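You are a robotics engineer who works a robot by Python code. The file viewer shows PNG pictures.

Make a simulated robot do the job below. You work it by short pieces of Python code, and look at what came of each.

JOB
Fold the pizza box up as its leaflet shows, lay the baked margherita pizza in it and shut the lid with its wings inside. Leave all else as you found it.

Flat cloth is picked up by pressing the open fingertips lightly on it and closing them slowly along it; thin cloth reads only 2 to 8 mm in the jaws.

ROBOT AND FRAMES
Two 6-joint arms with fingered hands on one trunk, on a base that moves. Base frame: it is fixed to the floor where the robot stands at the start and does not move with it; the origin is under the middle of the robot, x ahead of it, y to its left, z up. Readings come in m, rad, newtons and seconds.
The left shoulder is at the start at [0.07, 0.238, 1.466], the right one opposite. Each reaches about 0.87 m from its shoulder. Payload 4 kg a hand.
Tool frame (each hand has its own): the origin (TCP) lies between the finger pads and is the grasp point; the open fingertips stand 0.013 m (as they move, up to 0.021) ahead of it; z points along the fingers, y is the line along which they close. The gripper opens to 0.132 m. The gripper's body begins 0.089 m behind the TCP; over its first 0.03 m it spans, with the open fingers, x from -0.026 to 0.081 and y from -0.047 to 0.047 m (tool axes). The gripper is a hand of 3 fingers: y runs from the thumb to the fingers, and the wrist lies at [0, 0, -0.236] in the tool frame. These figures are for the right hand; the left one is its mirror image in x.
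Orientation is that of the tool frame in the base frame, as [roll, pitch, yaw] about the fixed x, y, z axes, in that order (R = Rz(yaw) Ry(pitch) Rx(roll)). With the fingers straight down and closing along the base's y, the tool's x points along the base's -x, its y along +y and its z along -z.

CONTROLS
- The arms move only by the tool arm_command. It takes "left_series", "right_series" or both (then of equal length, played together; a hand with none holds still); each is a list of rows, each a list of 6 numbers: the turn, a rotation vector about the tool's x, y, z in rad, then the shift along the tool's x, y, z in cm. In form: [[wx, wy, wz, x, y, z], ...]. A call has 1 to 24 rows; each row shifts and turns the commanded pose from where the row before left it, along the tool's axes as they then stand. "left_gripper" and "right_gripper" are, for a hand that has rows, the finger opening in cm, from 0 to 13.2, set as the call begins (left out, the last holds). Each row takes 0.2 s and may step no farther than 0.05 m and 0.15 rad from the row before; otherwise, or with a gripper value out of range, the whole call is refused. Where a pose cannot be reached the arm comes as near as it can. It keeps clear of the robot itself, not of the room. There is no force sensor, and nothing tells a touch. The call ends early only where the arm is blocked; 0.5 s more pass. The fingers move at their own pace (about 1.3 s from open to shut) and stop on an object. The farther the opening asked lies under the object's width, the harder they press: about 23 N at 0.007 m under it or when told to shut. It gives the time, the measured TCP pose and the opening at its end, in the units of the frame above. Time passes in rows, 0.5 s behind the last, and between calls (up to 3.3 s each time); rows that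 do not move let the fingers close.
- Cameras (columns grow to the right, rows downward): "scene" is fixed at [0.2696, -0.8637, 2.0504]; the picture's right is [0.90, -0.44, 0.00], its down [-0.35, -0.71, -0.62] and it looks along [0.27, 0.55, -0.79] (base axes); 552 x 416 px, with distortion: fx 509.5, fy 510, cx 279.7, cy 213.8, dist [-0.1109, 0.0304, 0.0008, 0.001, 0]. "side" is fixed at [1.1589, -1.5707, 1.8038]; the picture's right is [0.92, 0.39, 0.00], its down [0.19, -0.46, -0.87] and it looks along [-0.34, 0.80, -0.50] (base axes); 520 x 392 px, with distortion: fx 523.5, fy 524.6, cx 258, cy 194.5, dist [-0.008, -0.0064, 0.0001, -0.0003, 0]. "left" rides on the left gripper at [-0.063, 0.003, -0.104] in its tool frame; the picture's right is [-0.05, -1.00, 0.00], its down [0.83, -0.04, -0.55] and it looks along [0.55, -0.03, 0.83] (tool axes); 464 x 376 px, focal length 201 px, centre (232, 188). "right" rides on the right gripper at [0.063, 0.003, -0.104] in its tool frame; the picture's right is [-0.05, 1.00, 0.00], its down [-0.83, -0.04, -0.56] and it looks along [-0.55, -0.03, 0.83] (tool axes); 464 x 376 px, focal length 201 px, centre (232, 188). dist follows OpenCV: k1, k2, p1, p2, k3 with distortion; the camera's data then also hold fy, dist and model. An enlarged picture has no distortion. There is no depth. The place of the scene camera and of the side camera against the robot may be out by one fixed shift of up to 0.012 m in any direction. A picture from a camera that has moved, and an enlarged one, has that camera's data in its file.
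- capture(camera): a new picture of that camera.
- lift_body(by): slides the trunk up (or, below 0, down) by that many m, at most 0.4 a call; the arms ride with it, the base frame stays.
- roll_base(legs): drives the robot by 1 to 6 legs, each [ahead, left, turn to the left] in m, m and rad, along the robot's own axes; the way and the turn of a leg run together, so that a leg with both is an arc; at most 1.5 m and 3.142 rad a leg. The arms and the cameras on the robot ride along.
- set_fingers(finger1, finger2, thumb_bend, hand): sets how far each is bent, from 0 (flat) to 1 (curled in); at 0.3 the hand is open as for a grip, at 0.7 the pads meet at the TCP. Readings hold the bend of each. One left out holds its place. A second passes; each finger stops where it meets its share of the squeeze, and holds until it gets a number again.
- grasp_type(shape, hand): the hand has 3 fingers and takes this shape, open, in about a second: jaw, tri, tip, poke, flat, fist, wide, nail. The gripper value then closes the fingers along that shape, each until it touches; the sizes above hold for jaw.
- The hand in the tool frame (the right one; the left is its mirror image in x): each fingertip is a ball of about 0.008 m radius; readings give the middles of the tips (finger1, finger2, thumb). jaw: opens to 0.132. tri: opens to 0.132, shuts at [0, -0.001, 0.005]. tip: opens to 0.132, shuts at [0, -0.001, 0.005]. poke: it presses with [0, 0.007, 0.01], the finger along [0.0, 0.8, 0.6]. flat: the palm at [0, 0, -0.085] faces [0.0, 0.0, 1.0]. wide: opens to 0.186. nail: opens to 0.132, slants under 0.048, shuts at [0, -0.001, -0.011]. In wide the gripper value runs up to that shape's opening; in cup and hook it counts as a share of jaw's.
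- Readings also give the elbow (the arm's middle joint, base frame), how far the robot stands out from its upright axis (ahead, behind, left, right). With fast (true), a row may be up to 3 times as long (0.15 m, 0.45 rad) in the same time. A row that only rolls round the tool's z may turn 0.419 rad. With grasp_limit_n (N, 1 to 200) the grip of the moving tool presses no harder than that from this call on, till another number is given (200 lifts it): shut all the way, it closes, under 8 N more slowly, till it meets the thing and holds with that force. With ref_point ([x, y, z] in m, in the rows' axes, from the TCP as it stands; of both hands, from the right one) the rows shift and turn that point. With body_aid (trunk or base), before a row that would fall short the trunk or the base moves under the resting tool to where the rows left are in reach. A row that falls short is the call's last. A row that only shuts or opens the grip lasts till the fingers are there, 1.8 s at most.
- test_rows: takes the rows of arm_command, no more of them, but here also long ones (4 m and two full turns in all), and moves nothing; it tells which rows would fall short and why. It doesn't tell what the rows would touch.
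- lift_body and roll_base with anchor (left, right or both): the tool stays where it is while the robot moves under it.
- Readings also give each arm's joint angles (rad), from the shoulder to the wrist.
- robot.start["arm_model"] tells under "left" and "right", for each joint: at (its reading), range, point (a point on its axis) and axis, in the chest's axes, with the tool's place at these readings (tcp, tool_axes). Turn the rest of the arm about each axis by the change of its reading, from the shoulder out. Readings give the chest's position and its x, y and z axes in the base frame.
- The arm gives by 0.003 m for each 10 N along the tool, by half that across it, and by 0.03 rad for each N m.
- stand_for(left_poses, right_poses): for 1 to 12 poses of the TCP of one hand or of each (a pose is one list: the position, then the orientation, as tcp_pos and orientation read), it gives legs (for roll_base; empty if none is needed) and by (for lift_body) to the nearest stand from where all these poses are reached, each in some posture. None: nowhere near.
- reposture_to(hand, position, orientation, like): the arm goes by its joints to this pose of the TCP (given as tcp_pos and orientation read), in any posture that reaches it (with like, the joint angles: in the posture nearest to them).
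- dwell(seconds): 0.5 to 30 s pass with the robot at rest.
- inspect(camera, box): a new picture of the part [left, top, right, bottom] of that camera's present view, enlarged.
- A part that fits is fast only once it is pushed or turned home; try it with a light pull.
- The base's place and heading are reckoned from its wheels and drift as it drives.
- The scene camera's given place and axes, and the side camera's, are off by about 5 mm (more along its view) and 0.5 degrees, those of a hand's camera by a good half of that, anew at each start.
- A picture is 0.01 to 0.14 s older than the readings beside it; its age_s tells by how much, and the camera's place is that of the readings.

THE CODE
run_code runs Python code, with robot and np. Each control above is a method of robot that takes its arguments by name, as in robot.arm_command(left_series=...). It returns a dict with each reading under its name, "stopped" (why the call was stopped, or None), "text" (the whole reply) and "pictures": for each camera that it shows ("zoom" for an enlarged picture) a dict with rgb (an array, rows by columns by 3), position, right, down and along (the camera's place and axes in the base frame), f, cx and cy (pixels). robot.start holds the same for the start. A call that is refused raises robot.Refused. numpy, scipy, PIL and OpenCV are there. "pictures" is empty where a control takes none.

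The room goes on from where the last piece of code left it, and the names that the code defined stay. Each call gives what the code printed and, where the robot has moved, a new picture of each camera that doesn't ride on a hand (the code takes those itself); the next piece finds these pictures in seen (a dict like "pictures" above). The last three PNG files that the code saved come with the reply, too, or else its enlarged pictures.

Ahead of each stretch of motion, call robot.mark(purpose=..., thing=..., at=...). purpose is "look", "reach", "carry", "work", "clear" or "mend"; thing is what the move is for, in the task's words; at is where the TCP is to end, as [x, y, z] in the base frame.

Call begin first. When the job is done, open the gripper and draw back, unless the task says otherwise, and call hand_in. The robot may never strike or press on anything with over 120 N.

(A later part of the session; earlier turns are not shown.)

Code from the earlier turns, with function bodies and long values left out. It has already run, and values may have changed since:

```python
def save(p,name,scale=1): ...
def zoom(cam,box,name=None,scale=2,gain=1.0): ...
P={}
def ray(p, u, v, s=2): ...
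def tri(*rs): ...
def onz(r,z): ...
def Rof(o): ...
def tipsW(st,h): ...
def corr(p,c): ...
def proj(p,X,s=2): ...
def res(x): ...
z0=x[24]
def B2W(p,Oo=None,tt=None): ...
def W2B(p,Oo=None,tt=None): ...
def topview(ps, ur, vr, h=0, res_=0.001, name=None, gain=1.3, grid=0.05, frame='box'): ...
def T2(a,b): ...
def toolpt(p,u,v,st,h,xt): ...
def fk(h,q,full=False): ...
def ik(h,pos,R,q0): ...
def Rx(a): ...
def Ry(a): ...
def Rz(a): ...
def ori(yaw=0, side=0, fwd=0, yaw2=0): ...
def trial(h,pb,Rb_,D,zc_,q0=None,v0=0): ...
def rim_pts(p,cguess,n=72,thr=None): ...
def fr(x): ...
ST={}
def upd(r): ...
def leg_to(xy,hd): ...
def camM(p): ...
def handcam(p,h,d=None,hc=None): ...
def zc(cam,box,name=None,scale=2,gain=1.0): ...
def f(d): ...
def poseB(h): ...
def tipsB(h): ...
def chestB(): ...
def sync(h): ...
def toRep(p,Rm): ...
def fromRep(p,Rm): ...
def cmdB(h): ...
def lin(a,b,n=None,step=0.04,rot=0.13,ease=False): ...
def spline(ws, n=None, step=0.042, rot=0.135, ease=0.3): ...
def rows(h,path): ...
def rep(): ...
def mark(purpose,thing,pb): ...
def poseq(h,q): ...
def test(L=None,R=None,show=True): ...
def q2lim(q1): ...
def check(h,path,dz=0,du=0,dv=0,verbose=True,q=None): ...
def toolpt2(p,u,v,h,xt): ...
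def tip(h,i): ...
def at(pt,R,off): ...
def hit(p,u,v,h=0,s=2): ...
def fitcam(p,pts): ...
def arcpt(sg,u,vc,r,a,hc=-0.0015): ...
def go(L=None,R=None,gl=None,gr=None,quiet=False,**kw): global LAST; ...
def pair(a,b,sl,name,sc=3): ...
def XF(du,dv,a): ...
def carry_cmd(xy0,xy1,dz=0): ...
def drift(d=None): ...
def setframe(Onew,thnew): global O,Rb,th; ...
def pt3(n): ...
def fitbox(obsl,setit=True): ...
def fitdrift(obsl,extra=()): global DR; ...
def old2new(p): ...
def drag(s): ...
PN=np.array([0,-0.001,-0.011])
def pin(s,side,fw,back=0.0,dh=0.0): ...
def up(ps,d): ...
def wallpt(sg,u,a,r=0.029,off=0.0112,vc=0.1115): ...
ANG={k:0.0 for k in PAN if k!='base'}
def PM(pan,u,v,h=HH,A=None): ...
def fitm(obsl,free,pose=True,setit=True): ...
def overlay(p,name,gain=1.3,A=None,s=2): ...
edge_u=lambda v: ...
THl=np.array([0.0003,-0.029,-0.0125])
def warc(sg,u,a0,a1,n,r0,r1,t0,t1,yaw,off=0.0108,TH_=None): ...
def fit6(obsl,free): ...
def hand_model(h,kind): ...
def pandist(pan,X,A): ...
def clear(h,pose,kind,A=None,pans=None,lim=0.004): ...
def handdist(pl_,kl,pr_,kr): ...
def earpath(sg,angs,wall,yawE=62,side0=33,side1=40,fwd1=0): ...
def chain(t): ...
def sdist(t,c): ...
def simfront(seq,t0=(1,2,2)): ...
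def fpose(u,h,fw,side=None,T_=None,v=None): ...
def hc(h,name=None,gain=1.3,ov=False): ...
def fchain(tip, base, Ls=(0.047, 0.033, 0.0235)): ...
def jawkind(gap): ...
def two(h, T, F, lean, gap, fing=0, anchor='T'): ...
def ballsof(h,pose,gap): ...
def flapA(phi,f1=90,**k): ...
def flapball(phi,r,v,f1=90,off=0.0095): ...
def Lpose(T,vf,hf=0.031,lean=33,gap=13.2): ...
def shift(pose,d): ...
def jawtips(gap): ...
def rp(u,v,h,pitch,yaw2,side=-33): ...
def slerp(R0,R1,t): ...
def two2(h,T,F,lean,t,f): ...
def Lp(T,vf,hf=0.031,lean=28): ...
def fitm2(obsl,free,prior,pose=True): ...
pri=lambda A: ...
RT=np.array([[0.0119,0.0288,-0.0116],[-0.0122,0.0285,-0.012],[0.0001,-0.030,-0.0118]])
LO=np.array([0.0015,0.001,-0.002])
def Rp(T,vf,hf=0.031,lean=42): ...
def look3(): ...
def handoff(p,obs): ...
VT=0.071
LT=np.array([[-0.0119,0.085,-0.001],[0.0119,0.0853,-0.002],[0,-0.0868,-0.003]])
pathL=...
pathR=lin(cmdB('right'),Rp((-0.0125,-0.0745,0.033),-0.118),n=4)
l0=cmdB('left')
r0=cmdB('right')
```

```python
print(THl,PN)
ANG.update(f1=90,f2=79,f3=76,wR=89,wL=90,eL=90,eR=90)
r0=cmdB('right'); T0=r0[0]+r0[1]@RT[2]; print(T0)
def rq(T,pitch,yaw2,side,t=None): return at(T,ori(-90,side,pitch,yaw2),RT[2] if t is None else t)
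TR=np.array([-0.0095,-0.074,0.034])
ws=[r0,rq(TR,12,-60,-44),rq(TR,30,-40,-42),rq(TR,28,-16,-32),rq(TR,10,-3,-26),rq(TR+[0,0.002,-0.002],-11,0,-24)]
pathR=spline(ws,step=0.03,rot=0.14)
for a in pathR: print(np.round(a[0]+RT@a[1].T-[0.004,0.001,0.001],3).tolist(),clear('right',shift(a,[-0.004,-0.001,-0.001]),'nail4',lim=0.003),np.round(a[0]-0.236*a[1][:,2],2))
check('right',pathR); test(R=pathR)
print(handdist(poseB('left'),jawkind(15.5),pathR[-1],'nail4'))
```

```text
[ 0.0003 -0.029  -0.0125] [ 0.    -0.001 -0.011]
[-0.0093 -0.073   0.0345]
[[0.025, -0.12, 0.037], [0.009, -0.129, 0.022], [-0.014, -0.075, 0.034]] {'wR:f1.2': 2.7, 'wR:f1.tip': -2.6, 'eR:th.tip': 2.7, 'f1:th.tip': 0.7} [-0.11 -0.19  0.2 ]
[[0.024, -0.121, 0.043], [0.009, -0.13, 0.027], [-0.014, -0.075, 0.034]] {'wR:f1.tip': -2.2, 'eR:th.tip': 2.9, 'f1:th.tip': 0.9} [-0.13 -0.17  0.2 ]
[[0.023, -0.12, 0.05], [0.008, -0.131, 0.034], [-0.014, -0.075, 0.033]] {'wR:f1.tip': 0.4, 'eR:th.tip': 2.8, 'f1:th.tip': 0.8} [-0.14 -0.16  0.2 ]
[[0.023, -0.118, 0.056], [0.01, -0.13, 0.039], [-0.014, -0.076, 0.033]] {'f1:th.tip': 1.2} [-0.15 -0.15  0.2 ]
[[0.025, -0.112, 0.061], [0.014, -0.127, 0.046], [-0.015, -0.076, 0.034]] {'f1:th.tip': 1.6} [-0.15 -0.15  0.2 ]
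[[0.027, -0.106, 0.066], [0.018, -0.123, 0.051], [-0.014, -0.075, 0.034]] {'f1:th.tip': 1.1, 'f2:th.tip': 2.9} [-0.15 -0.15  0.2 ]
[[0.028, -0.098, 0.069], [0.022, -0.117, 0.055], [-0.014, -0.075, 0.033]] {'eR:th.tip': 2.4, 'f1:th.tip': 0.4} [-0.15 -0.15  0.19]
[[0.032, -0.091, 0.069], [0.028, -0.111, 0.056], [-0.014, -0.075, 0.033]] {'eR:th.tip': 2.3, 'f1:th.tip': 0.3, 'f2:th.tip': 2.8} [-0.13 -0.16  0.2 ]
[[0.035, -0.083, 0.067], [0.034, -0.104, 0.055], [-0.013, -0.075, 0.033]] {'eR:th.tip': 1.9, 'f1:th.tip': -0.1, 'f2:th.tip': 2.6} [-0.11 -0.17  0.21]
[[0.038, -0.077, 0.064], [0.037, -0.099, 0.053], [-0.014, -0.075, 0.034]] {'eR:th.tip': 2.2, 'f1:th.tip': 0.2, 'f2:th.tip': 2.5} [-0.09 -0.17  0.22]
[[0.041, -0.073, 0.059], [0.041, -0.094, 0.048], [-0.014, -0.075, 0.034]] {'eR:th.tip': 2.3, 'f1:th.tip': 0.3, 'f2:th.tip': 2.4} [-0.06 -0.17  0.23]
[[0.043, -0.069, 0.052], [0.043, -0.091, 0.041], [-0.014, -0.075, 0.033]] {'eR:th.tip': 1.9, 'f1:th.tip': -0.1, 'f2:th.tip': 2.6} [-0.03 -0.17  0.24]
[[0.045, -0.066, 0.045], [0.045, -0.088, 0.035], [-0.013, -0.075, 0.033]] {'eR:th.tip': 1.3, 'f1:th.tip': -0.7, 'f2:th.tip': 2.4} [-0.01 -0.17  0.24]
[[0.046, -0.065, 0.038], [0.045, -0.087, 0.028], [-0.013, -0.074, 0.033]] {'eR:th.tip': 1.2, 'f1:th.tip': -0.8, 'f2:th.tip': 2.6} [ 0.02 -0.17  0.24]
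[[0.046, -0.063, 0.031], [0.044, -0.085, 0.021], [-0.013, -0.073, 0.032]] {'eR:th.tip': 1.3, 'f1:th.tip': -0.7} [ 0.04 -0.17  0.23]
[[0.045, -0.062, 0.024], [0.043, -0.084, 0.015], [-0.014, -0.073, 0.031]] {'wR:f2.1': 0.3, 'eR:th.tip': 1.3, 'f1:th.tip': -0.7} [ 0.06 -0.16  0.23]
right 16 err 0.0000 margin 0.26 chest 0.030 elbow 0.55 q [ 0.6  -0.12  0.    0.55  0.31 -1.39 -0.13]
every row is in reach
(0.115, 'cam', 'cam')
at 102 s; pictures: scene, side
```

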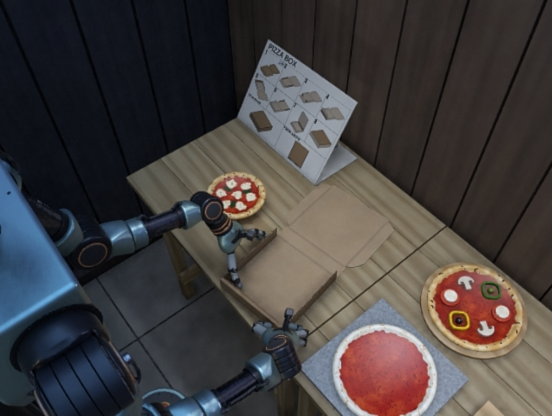

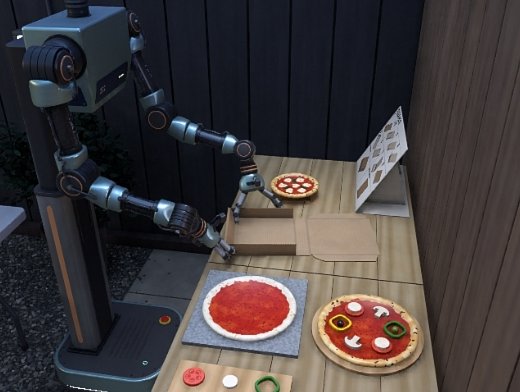

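```python
TR=np.array([-0.0095,-0.074,0.034])
ws=[r0,rq(TR+[0,-0.002,0],8,-67,-44),rq(TR,32,-44,-42),rq(TR+[0,0.002,0],30,-16,-32),rq(TR+[0,0.005,0],10,-3,-26),rq(TR+[0,0.006,-0.002],-11,-1,-25)]
pathR=spline(ws,step=0.03,rot=0.145)
for a in pathR: print(np.round(a[0]+RT@a[1].T-[0.004,0.001,0.001],3).tolist(),clear('right',shift(a,[-0.004,-0.001,-0.001]),'nail4',lim=0.003,pans=['wR','f2','f3','base']))
check('right',pathR)
TC=np.array([0,-0.0145,-0.0135])
for pit in(-16,-20,-24):
    pc=rq(TR+[0,0.006,-0.005],pit,-1,-25,TC); check('right',pathR+[pc]); print(np.round(pc[0]+np.array([[0.012,0.0145,-0.0125],[-0.012,0.0145,-0.0125]])@pc[1].T-[0.004,0.001,0.001],4).tolist())
test(R=pathR+lin(pathR[-1],pc,2))
```

```text
[[0.023, -0.123, 0.037], [0.007, -0.131, 0.021], [-0.014, -0.076, 0.034]] {'wR:f1.tip': -0.3}
[[0.02, -0.125, 0.042], [0.004, -0.134, 0.026], [-0.014, -0.077, 0.033]] {'wR:f1.tip': 2.4}
[[0.017, -0.126, 0.048], [0.002, -0.135, 0.031], [-0.014, -0.077, 0.033]] {}
[[0.018, -0.124, 0.053], [0.004, -0.134, 0.037], [-0.015, -0.078, 0.033]] {}
[[0.02, -0.119, 0.059], [0.008, -0.132, 0.044], [-0.015, -0.077, 0.034]] {}
[[0.023, -0.112, 0.065], [0.012, -0.127, 0.05], [-0.015, -0.076, 0.035]] {}
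[[0.025, -0.104, 0.07], [0.017, -0.122, 0.055], [-0.014, -0.075, 0.034]] {'f2:th.tip': 2.8}
[[0.028, -0.097, 0.071], [0.022, -0.116, 0.057], [-0.014, -0.075, 0.033]] {}
[[0.032, -0.089, 0.07], [0.028, -0.109, 0.058], [-0.014, -0.074, 0.033]] {'f2:th.tip': 2.8}
[[0.034, -0.08, 0.068], [0.033, -0.101, 0.057], [-0.013, -0.073, 0.033]] {'f2:th.tip': 2.6}
[[0.037, -0.074, 0.066], [0.037, -0.095, 0.055], [-0.014, -0.072, 0.034]] {'f2:th.tip': 2.4}
[[0.04, -0.068, 0.059], [0.04, -0.09, 0.049], [-0.014, -0.071, 0.034]] {'f2:th.tip': 2.5}
[[0.043, -0.064, 0.052], [0.043, -0.086, 0.042], [-0.014, -0.07, 0.033]] {'f2:th.tip': 2.6}
[[0.045, -0.062, 0.045], [0.045, -0.084, 0.035], [-0.013, -0.07, 0.033]] {'f2:th.tip': 2.4}
[[0.046, -0.061, 0.038], [0.045, -0.082, 0.028], [-0.013, -0.069, 0.033]] {'f2:th.tip': 2.6}
[[0.046, -0.06, 0.031], [0.044, -0.082, 0.021], [-0.013, -0.069, 0.032]] {}
[[0.045, -0.059, 0.024], [0.043, -0.081, 0.015], [-0.014, -0.069, 0.031]] {'wR:f2.1': 1.8}
right 17 err 0.0000 margin 0.24 chest 0.005 elbow 0.56 q [ 0.59 -0.12  0.    0.56  0.34 -1.39 -0.12]
right 18 err 0.0000 margin 0.24 chest 0.005 elbow 0.46 q [ 0.64 -0.11  0.    0.46  0.34 -1.41 -0.1 ]
[[0.0157, -0.0582, 0.024], [0.0125, -0.0799, 0.0143]]
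right 18 err 0.0051 margin 0.15 chest 0.005 elbow 0.19 q [ 0.78 -0.11  0.    0.19  0.35 -1.33 -0.11]
[[0.0154, -0.0582, 0.022], [0.0115, -0.0799, 0.0125]]
right 18 err 0.0141 margin 0.15 chest 0.005 elbow 0.19 q [ 0.78 -0.11  0.    0.19  0.35 -1.36 -0.07]
[[0.0149, -0.0582, 0.02], [0.0104, -0.0799, 0.0107]]
right hand would fall short: row 19 (row 19: the arm is stretched; short by 0.009 m and 0.105 rad; the last pose is in reach with the trunk moved by -0.05 m; with body_aid the robot looks for a place from which the rows are in reach)
at 102 s; pictures: scene, side
```

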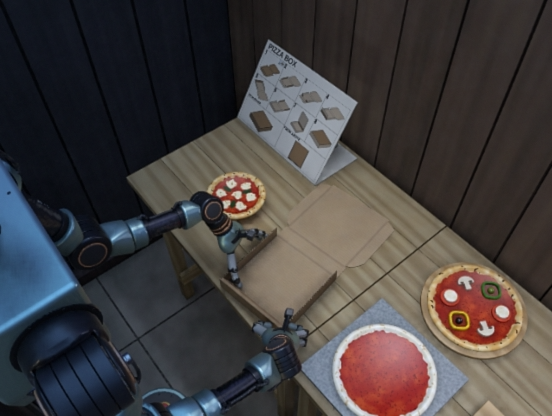

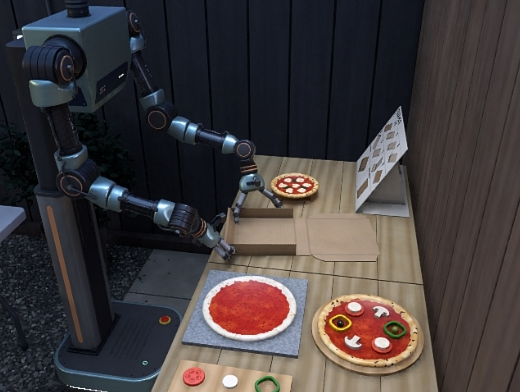

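```python
ws=[r0,rq(TR+[0,-0.002,0],7,-66,-46),rq(TR,31,-43,-45),rq(TR+[0,0.002,0],30,-16,-34),rq(TR+[0,0.005,0],10,-3,-27),rq(TR+[0,0.006,-0.003],-10,-1,-25)]
pathR=spline(ws,step=0.03,rot=0.145)
check('right',pathR)
print([clear('right',shift(a,[-0.004,-0.001,-0.001]),'nail4',lim=0.002,pans=['wR','f3','base']) for a in pathR])
l0=cmdB('left'); pathL=lin(l0,shift(l0,[0.008,0.001,0.003]),2)
mark('reach','inner flap of the front wall',pathR[-1][0])
go(L=pathL,R=[r0]+pathR)
look3()
```

```text
right 17 err 0.0000 margin 0.27 chest 0.041 elbow 0.61 q [ 0.57 -0.12  0.    0.61  0.33 -1.39 -0.12]
[{'wR:f1.tip': -0.4}, {}, {}, {}, {}, {}, {}, {}, {}, {}, {}, {}, {}, {}, {}, {}, {}]
left tcp [0.1065 0.099  0.0216] err mm [-0.1  1.9  4.6] rot [-0.002 -0.     0.007] gap 0.1538 q [0.314, -0.091, 0.0, 1.031, 0.354, -1.108, 0.346]
   tips [[0.1904, 0.1164, 0.0323], [0.184, 0.1362, 0.0208], [0.0292, 0.074, 0.0188]] tool [[-0.0114, 0.0856, -0.0021], [0.0124, 0.0851, -0.0014], [-0.0003, -0.0813, -0.0005]]
right tcp [ 0.0172 -0.0628  0.0147] err mm [-1.   0.8 -0.5] rot [0.003 0.002 0.006] gap 0.0418 q [0.532, -0.119, 0.0, 0.675, 0.328, -1.421, -0.113]
   tips [[0.0486, -0.0571, 0.0245], [0.0462, -0.0796, 0.0159], [-0.011, -0.0669, 0.0297]] tool [[0.0119, 0.0291, -0.0111], [-0.0122, 0.0285, -0.0127], [0.0002, -0.0304, -0.0107]]
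chest [-0.4543  0.0839  0.6258] t 106.3
at 106 s; pictures: scene, side, a.png, b.png, c.png
```

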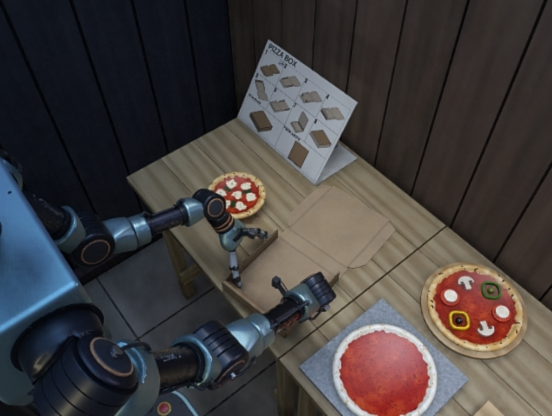

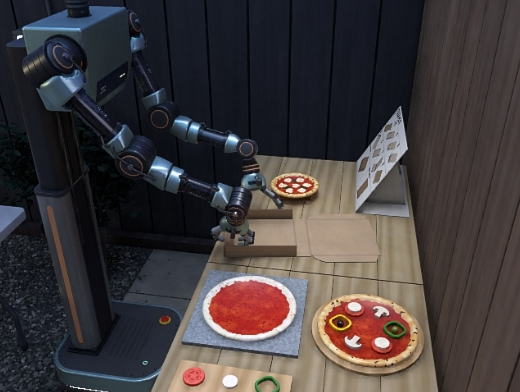

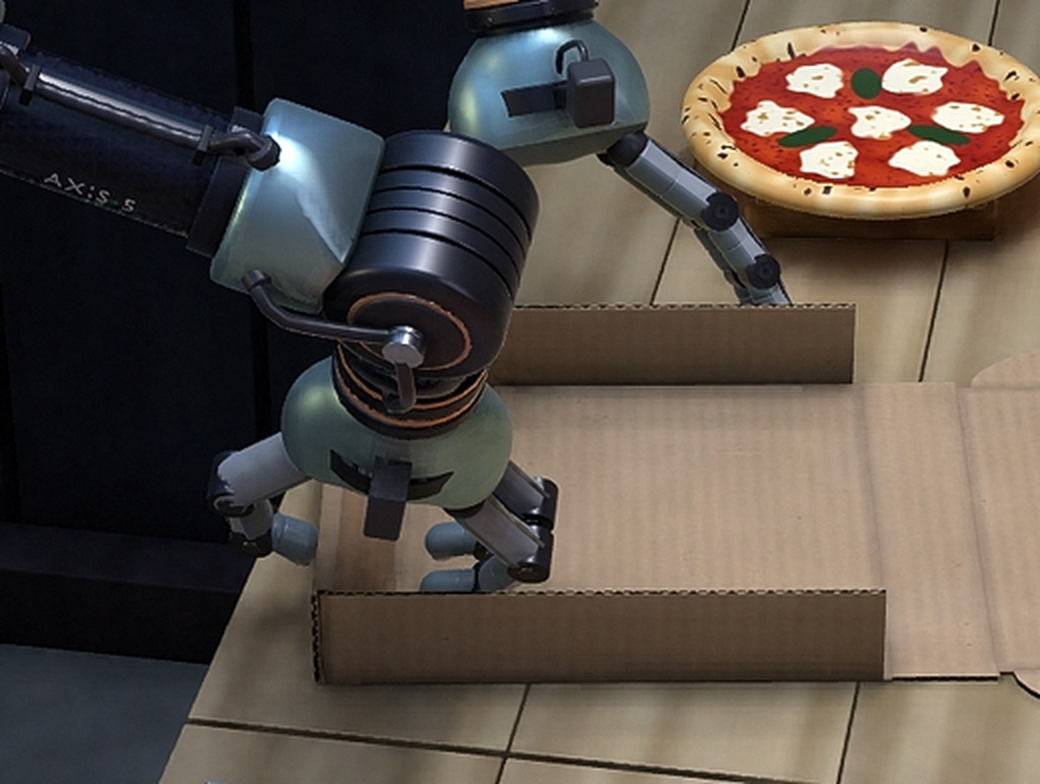

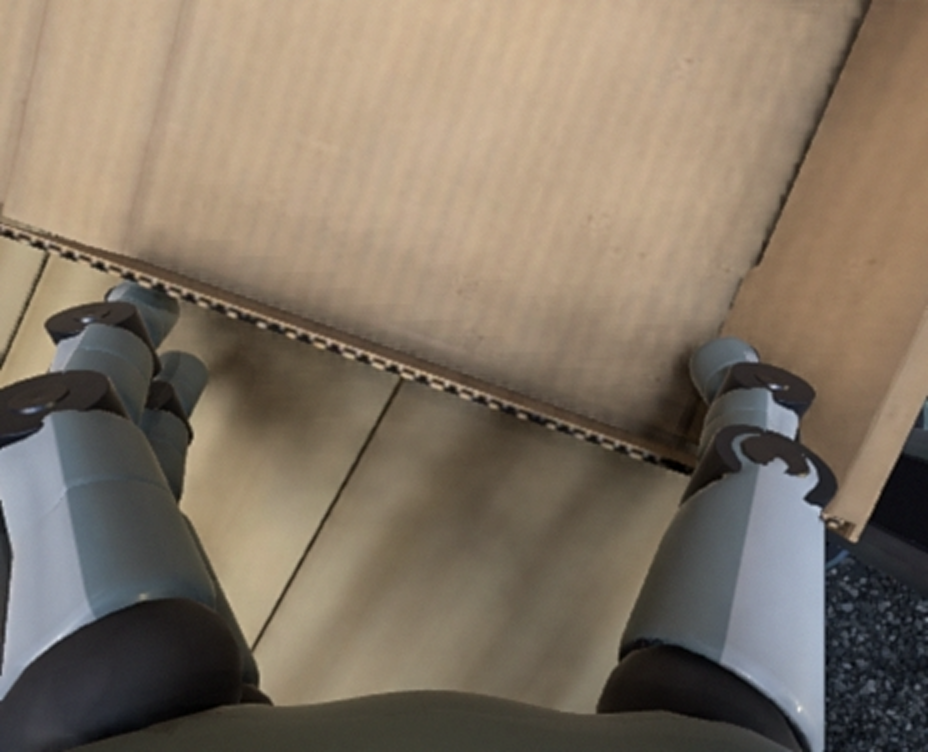

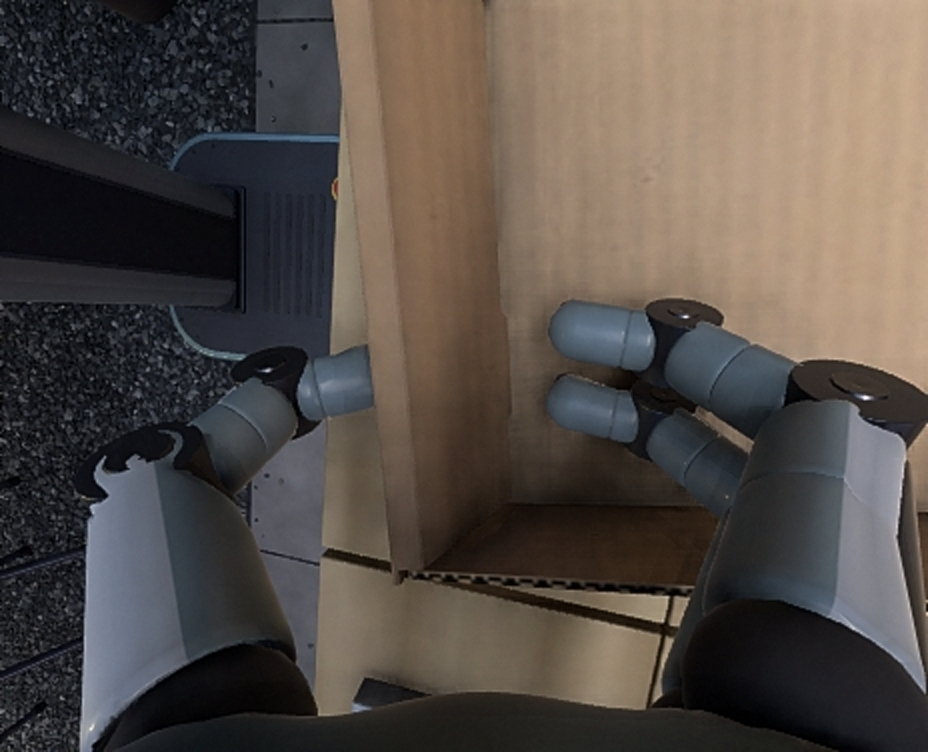

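```python
pc=rq(TR+[-0.002,0.005,-0.0055],-15,-1,-25,TC)
pathR=lin(cmdB('right'),pc,2)+[pc]*3
mark('work','inner flap: tabs into the slots',pc[0])
go(R=pathR,gr=0,grasp_limit_n=200)
look3(); print(ST['right_bend'])
```

```text
left tcp [0.1055 0.0974 0.0191] err mm [-1.1  0.3  2.1] rot [ 0.001 -0.    -0.003] gap 0.1535 q [0.314, -0.091, 0.0, 1.031, 0.354, -1.108, 0.337]
   tips [[0.1904, 0.1134, 0.0302], [0.1835, 0.1338, 0.0184], [0.0219, 0.0729, 0.018]] tool [[-0.0122, 0.0862, -0.002], [0.0124, 0.0851, -0.0014], [0.0, -0.0871, -0.003]]
right tcp [-0.0019 -0.0636  0.0146] err mm [-1.4 -0.1  1.7] rot [ 0.002 -0.001  0.002] gap 0.028 q [0.543, -0.117, 0.0, 0.641, 0.323, -1.475, -0.084]
   tips [[0.0154, -0.0578, 0.0268], [0.0231, -0.0797, 0.0136], [-0.0252, -0.0681, 0.0323]] tool [[0.0123, 0.0135, -0.0121], [-0.0119, 0.0247, -0.0117], [0.0003, -0.027, -0.0121]]
chest [-0.4547  0.0837  0.6258] t 107.9
[0.72, 0.65, 0.46]
at 108 s; pictures: scene, side, a.png, b.png, c.png
```

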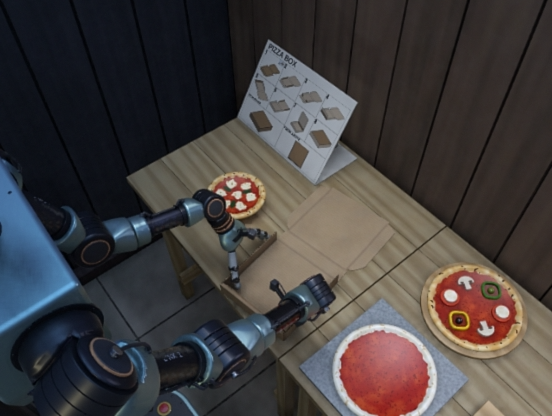

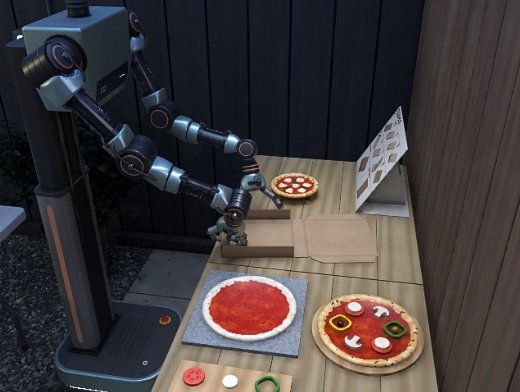

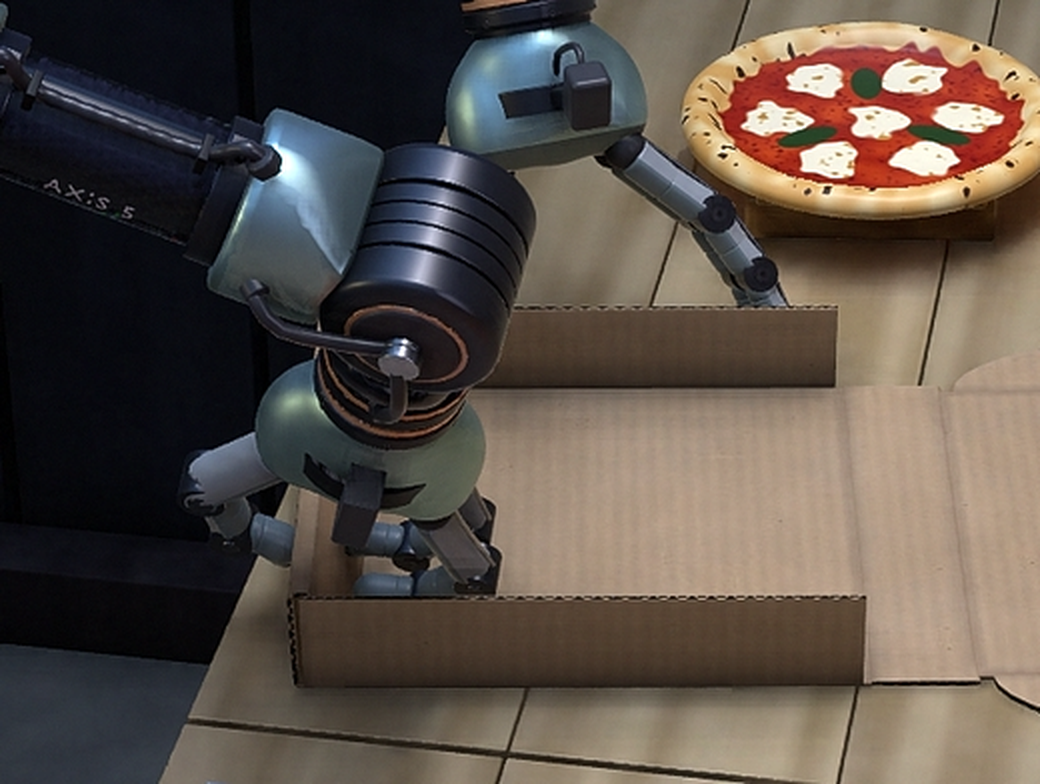

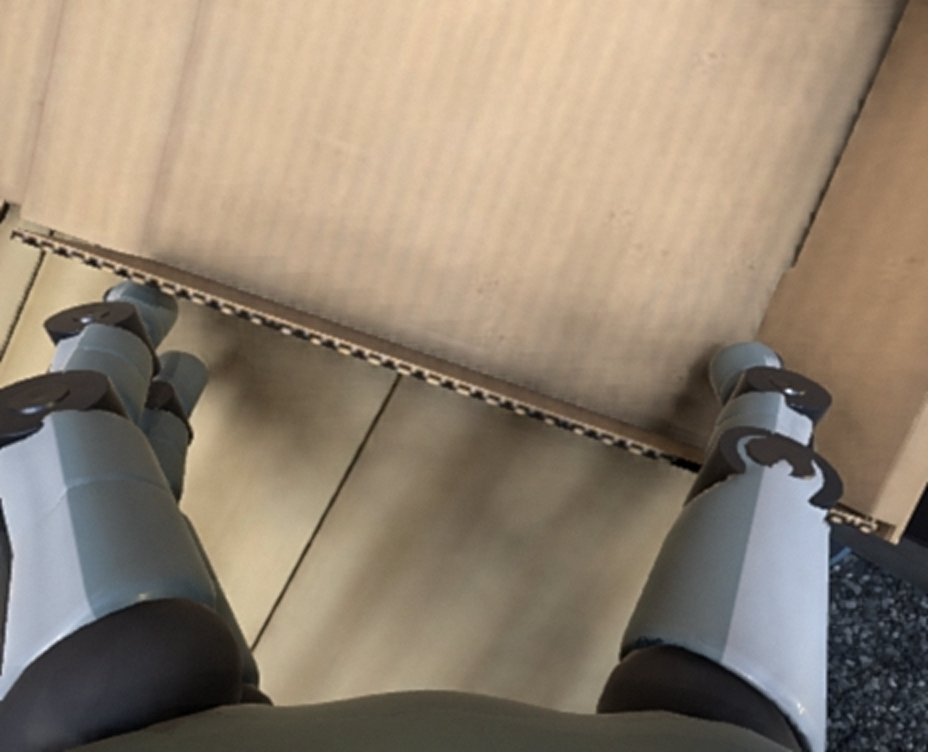

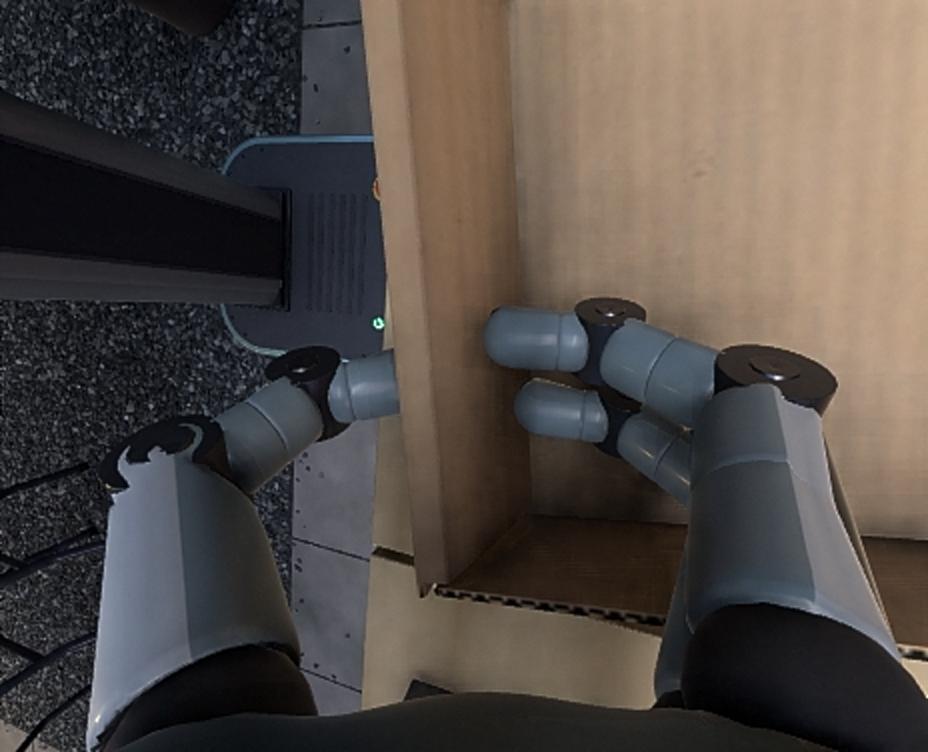

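```python
P['l2']=zc('left',[370,100,430,170],'a.png',2,1.6)
P['r2']=zc('right',[180,200,300,310],'b.png',2,1.8)
P['d2']=zc('side',[216,238,246,262],'c.png',2,2.0)
```

```text
at 108 s; pictures: a.png, b.png, c.png
```

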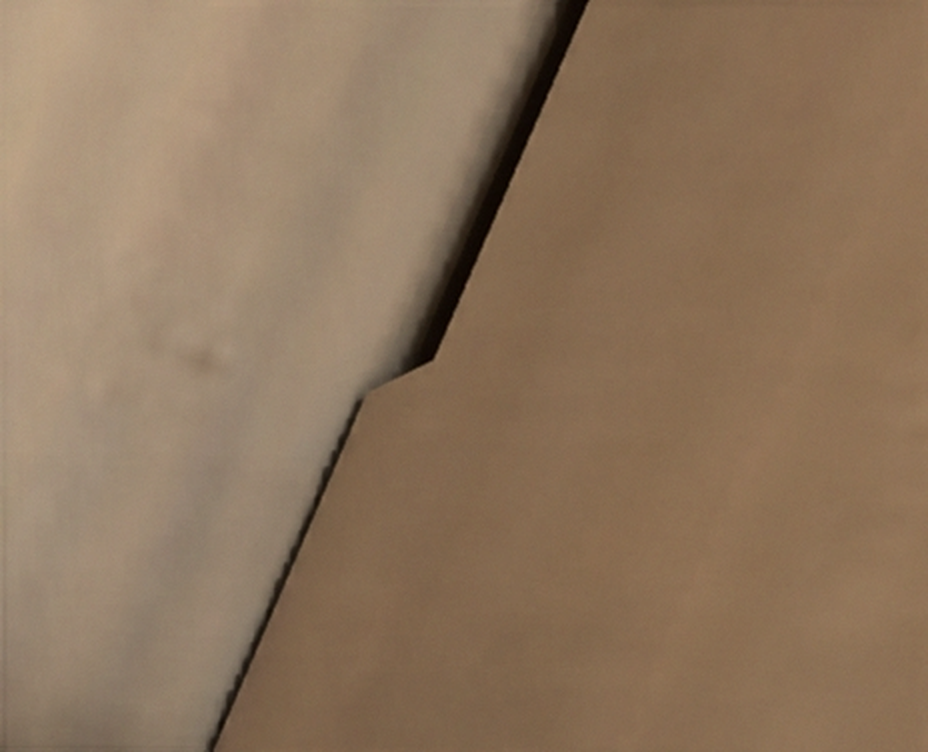

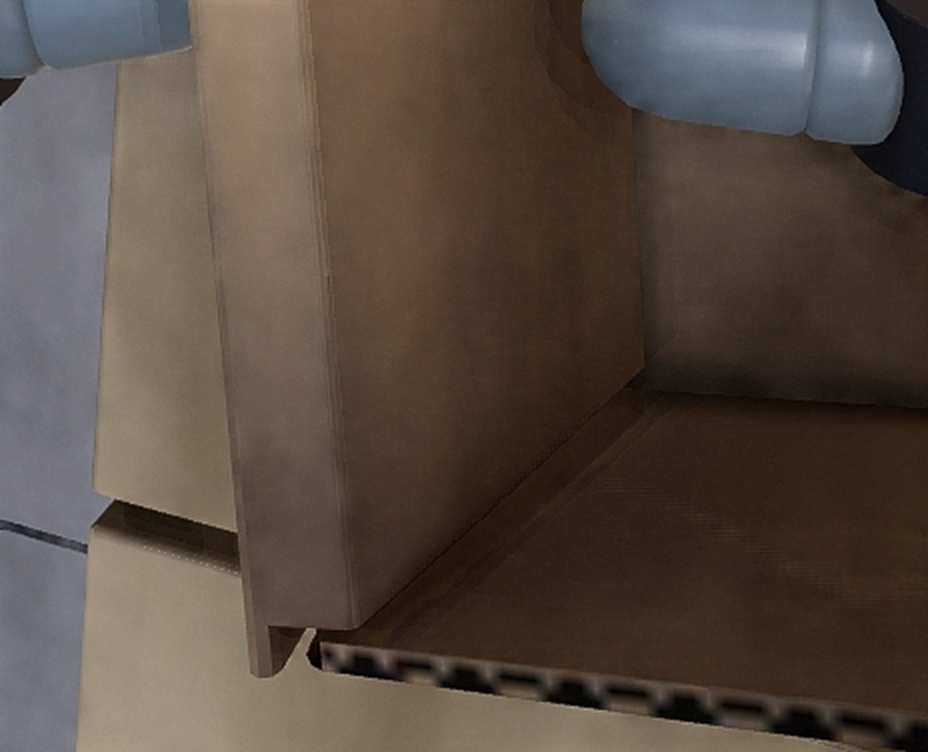

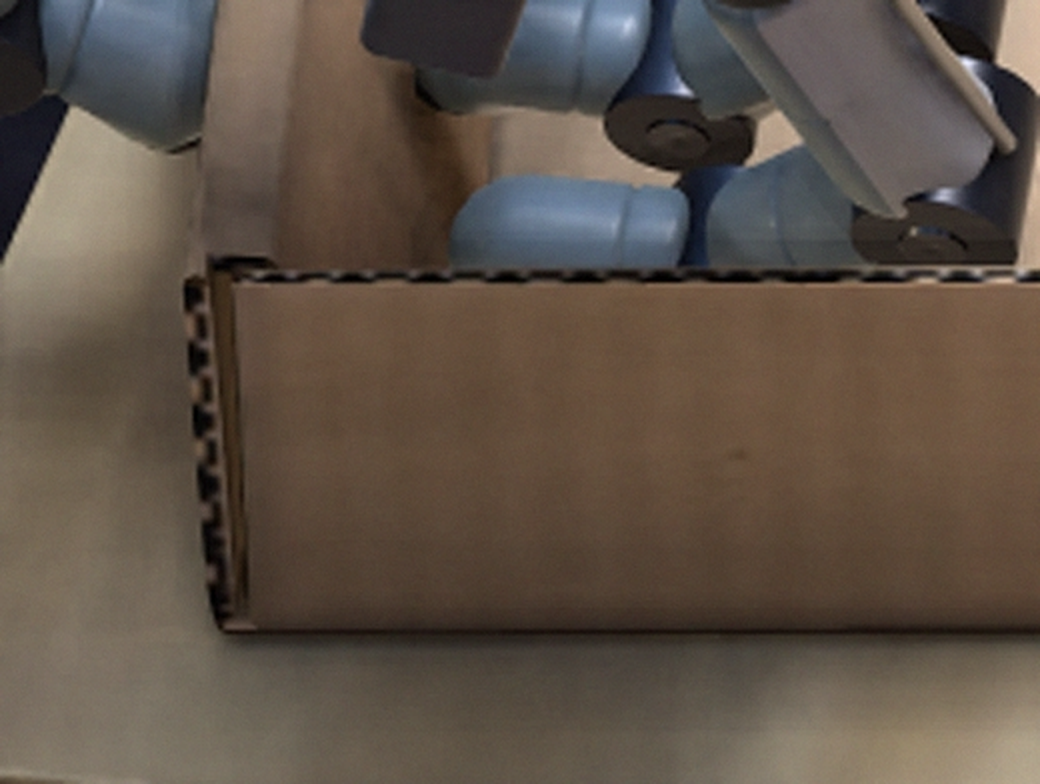

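```python
fitm2([(P['d'],('wR',0.2267,-0.1542),865,598),(P['d'],('wL',0.2267,0.1542),837,309),(P['d'],('bk',0.274,-0.1115),980,681),(P['d'],('bk',0.274,0.1115),938,386),(P['d'],('wL',0.2267,0.1115),835,386),(P['d'],('wR',0.2267,-0.1115),863,684),
  (P['d'],('wR',0,-0.1542),299,598),(P['d'],('f1',-0.002,-0.1123),296,684),(P['d'],('f1',-0.0467,-0.1123),290,598),(P['l'],('f3',-0.0935,0.044),794,266)],['f1','f2','f3','wR','wL'],lambda A:[(A['f2']-A['f3'])/2])
overlay(P['r'],'b.png',1.3); overlay(P['l'],'c.png',1.4); rep()
print(PM('f3',-0.0965,0.06),PM('f3',-0.052,0.06),PM('f2',-0.0455,0.06)); print('leaf',W2B(np.array((0.831,0.049,z0))),edge_u(0.11),edge_u(-0.11))
l0=cmdB('left'); print(np.round(l0[0]+LT@l0[1].T,4).tolist())
```

```text
box moved [-0.0087 -0.011   0.    ] 0.46 {'f1': 87.8, 'f2': 76.4, 'f3': 76.1, 'wR': 88.9, 'wL': 91.9} res [-0.1 -0.8 -0.3  0.  -1.7  0.9  0.6  1.5 -0.8  1.9 -1.2 -1.8  0.6  0.9  2.9  1.   0.2 -3.2  0.4 -0.3]
left tcp [0.1151 0.1075 0.0191] err mm [-1.1  0.3  2.1] rot [ 0.001 -0.    -0.003] gap 0.1535 q [0.314, -0.091, 0.0, 1.031, 0.354, -1.108, 0.337]
   tips [[0.2001, 0.1227, 0.0302], [0.1933, 0.1433, 0.0184], [0.0313, 0.0836, 0.018]] tool [[-0.0122, 0.0862, -0.002], [0.0124, 0.0851, -0.0014], [0.0, -0.0871, -0.003]]
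right tcp [ 0.0063 -0.0527  0.0146] err mm [-1.4 -0.1  1.7] rot [ 0.002 -0.001  0.002] gap 0.028 q [0.543, -0.117, 0.0, 0.641, 0.323, -1.475, -0.084]
   tips [[0.0237, -0.0471, 0.0268], [0.0313, -0.069, 0.0136], [-0.017, -0.057, 0.0323]] tool [[0.0123, 0.0135, -0.0121], [-0.0119, 0.0247, -0.0117], [0.0003, -0.027, -0.0121]]
chest [-0.4452  0.0982  0.6258] t 107.9
[0.0247 0.06   0.0053] [0.0026 0.06   0.0439] [-0.0037  0.06    0.0422]
leaf [0.4669 0.1571 0.    ] -0.0025755890157476147 -0.04136104235052526
[[0.2001, 0.1222, 0.027], [0.1945, 0.1431, 0.017], [0.0328, 0.0831, 0.016]]
at 108 s; pictures: b.png, c.png
```

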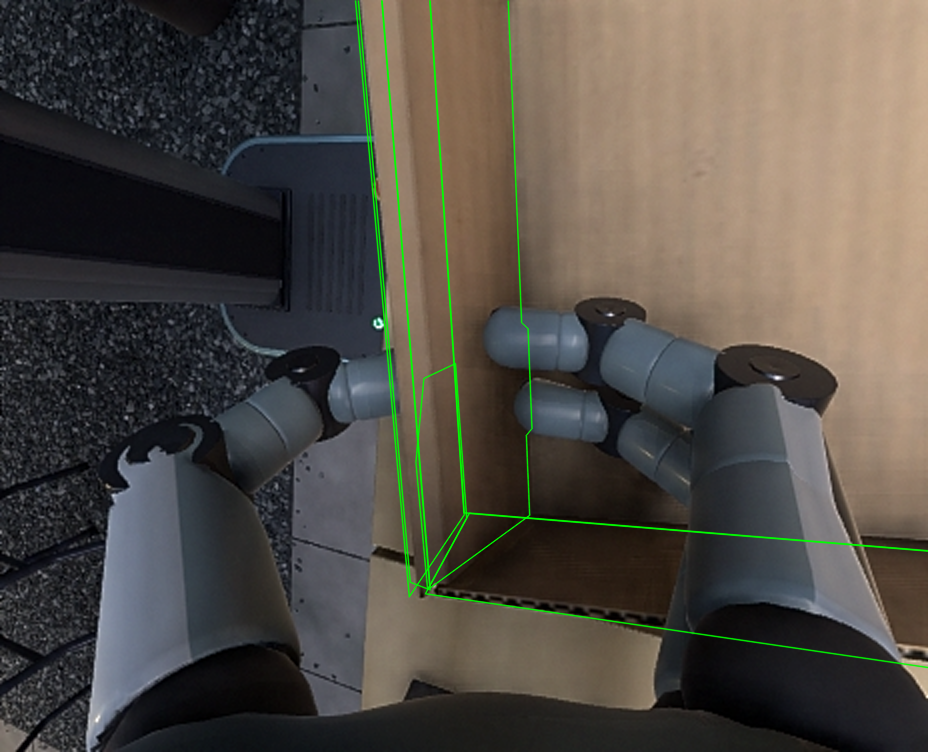

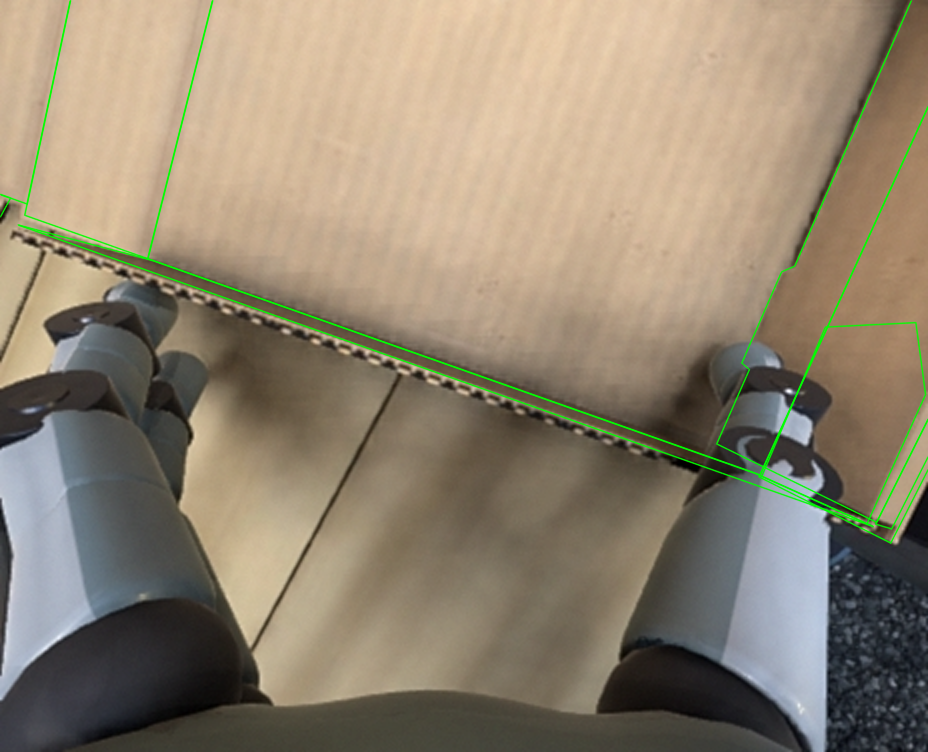

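```python
pathL=[shift(Lp((u,0.076,h),0.117,hf,26),LO) for u,h,hf in [(0.026,0.015,0.028),(0.018,0.014,0.026),(0.011,0.014,0.024),(0.005,0.015,0.023)]]
r0=cmdB('right'); pathR=lin(r0,shift(r0,[0.003,0,-0.002]),4)
check('left',pathL)
mark('work','inner flap: tabs into the slots',pathL[-1][0])
go(L=pathL,R=pathR)
look3(); print(ST['right_bend'],ST['left_bend'])
```

```text
left 4 err 0.0000 margin 0.28 chest 0.048 elbow 1.01 q [ 0.26 -0.12  0.    1.08  0.3  -1.11  0.37]
left tcp [0.0963 0.1021 0.0195] err mm [6.6 0.1 6.9] rot [-0.011 -0.01   0.025] gap 0.1546 q [0.246, -0.117, 0.0, 1.119, 0.309, -1.122, 0.396]
   tips [[0.1851, 0.1242, 0.0326], [0.1729, 0.1411, 0.0179], [0.0205, 0.0756, 0.0169]] tool [[-0.0119, 0.0915, -0.0053], [0.0124, 0.0851, -0.0014], [-0.0003, -0.0803, 0.0001]]
right tcp [ 0.0083 -0.0539  0.0142] err mm [-2.4 -1.3  3.3] rot [ 0.004 -0.003  0.01 ] gap 0.0174 q [0.567, -0.113, 0.0, 0.595, 0.328, -1.456, -0.098]
   tips [[0.0204, -0.0493, 0.029], [0.0255, -0.0709, 0.0162], [-0.0098, -0.0596, 0.0308]] tool [[0.0117, 0.0078, -0.0137], [-0.0124, 0.0163, -0.0129], [-0.0005, -0.0217, -0.0129]]
chest [-0.4473  0.0981  0.624 ] t 109.4
[0.75, 0.71, 0.5] [0.14, 0.2, 0.22]
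at 111 s; pictures: scene, side, a.png, b.png, c.png
```

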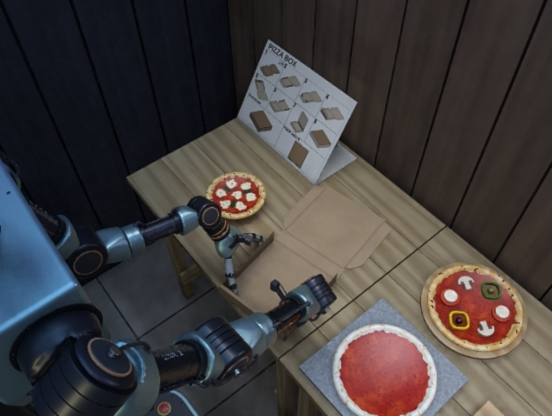

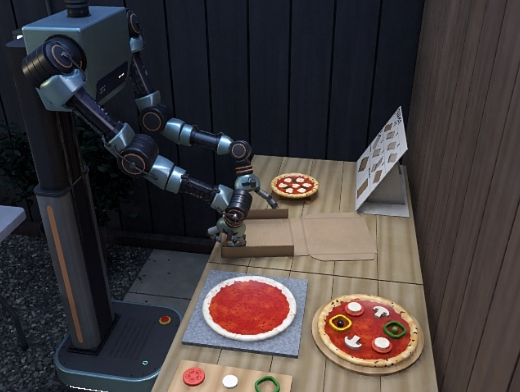

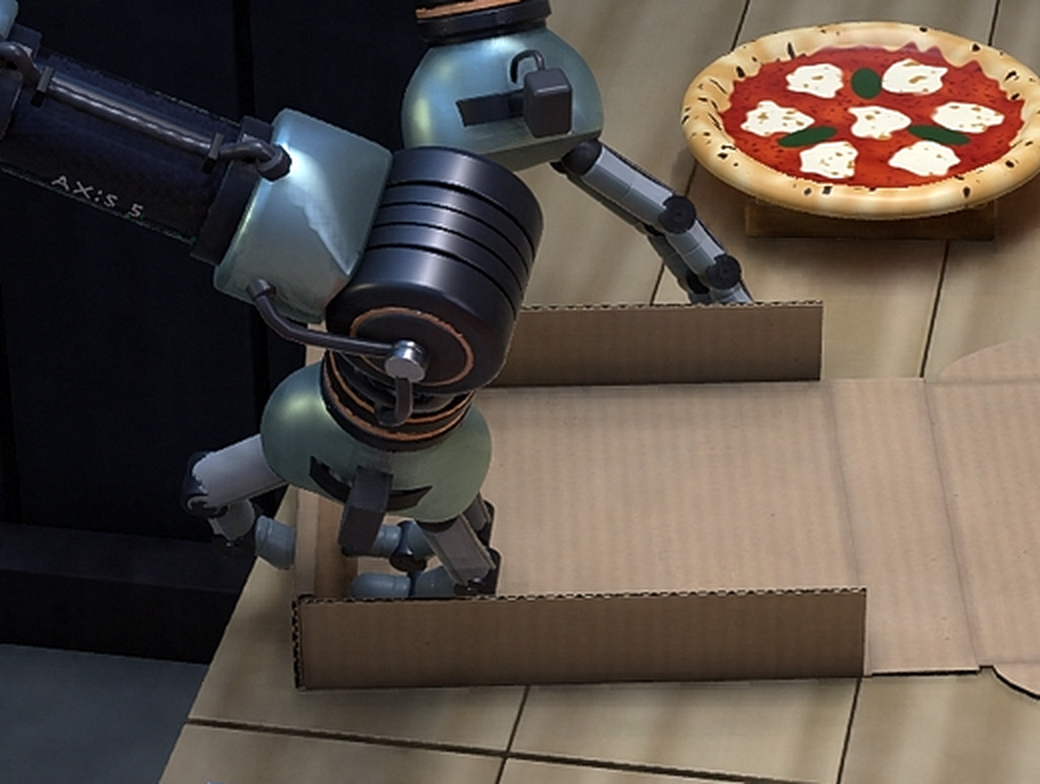

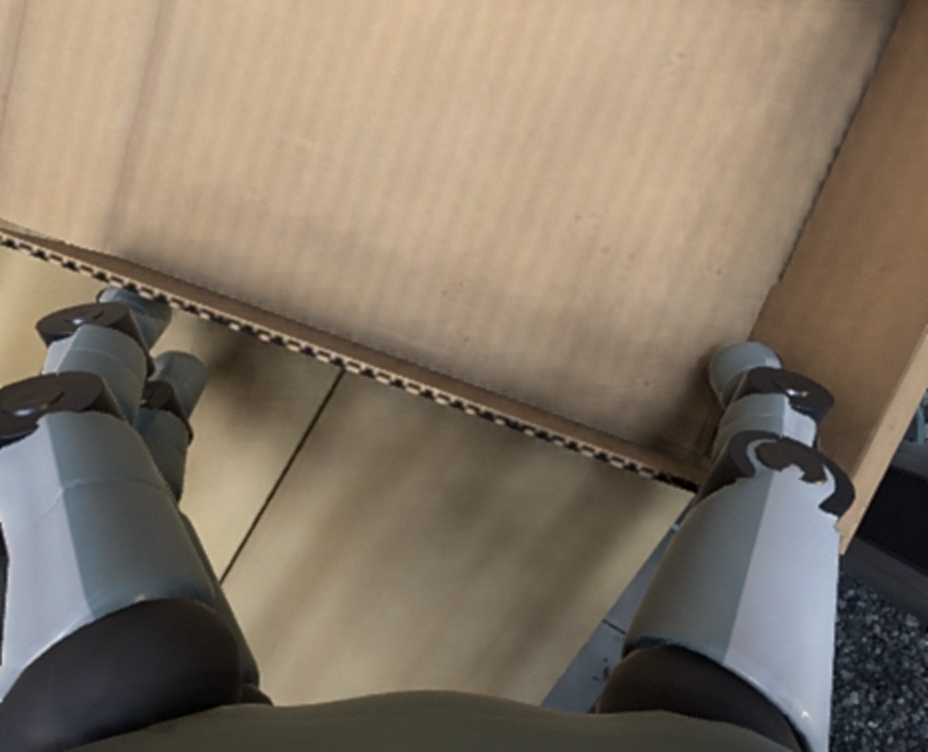

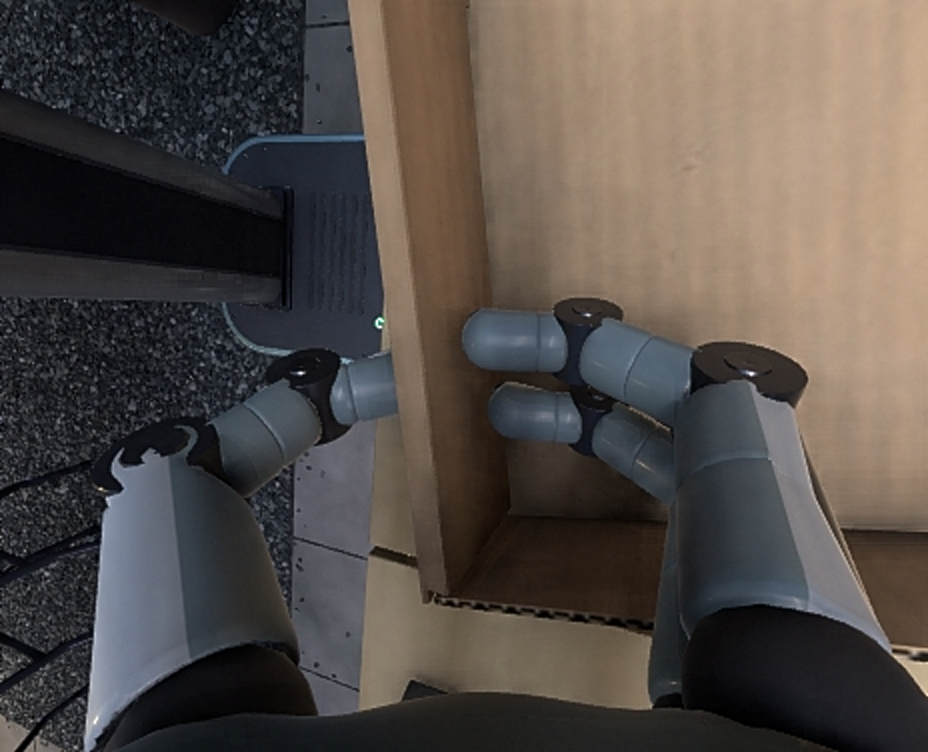

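```python
P['l2']=zc('left',[365,110,425,175],'a.png',2,1.6)
P['s2']=zc('scene',[290,160,350,205],'b.png',2,1.4)
P['s3']=zc('scene',[210,265,270,310],'c.png',2,1.6)
fitm2([(P['d'],('wR',0.2267,-0.1542),865,590),(P['d'],('wL',0.2267,0.1542),822,302),(P['d'],('bk',0.274,-0.1115),978,670),(P['d'],('bk',0.274,0.1115),923,378),(P['d'],('wL',0.2267,0.1115),819,380),(P['d'],('wR',0.2267,-0.1115),863,675),
  (P['d'],('wR',0,-0.1542),301,600),(P['d'],('f1',-0.002,-0.1123),298,687),(P['d'],('f1',-0.0467,-0.1123),293,599),(P['l'],('f3',-0.0935,0.044),780,280)],['f1','f2','f3','wR','wL'],lambda A:[(A['f2']-A['f3'])/2])
rep()
print(PM('f3',-0.0965,0.06),PM('f3',-0.052,0.06),PM('f2',-0.0455,0.06)); print('leaf',W2B(np.array((0.831,0.049,z0))),edge_u(0.11),edge_u(-0.11))
```

```text
box moved [-0.003  -0.0016  0.    ] 1.81 {'f1': 88.6, 'f2': 82.2, 'f3': 82.2, 'wR': 88.9, 'wL': 91.3} res [ 0.2 -1.1 -0.7  0.1 -0.1  1.3 -0.2  1.3 -0.1  1.4 -0.9 -1.1 -0.2  1.   2.   0.3 -0.1 -1.9 -0.1  0.1]
left tcp [0.1025 0.1005 0.0195] err mm [ 6.6 -0.1  6.9] rot [-0.011 -0.01   0.025] gap 0.1546 q [0.246, -0.117, 0.0, 1.119, 0.309, -1.122, 0.396]
   tips [[0.1919, 0.1198, 0.0326], [0.1804, 0.137, 0.0179], [0.026, 0.0763, 0.0169]] tool [[-0.0119, 0.0915, -0.0053], [0.0124, 0.0851, -0.0014], [-0.0003, -0.0803, 0.0001]]
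right tcp [ 0.0097 -0.0527  0.0142] err mm [-2.4 -1.3  3.3] rot [ 0.004 -0.003  0.01 ] gap 0.0174 q [0.567, -0.113, 0.0, 0.595, 0.328, -1.456, -0.098]
   tips [[0.0218, -0.0485, 0.029], [0.0263, -0.0702, 0.0162], [-0.0086, -0.0578, 0.0308]] tool [[0.0117, 0.0078, -0.0137], [-0.0124, 0.0163, -0.0129], [-0.0005, -0.0217, -0.0129]]
chest [-0.441   0.1137  0.624 ] t 109.4
[0.0164 0.06   0.0007] [0.0034 0.06   0.0432] [-0.0031  0.06    0.0422]
leaf [0.4747 0.1437 0.    ] 0.003644962857300281 -0.042368298278781955
at 111 s; pictures: a.png, b.png, c.png
```

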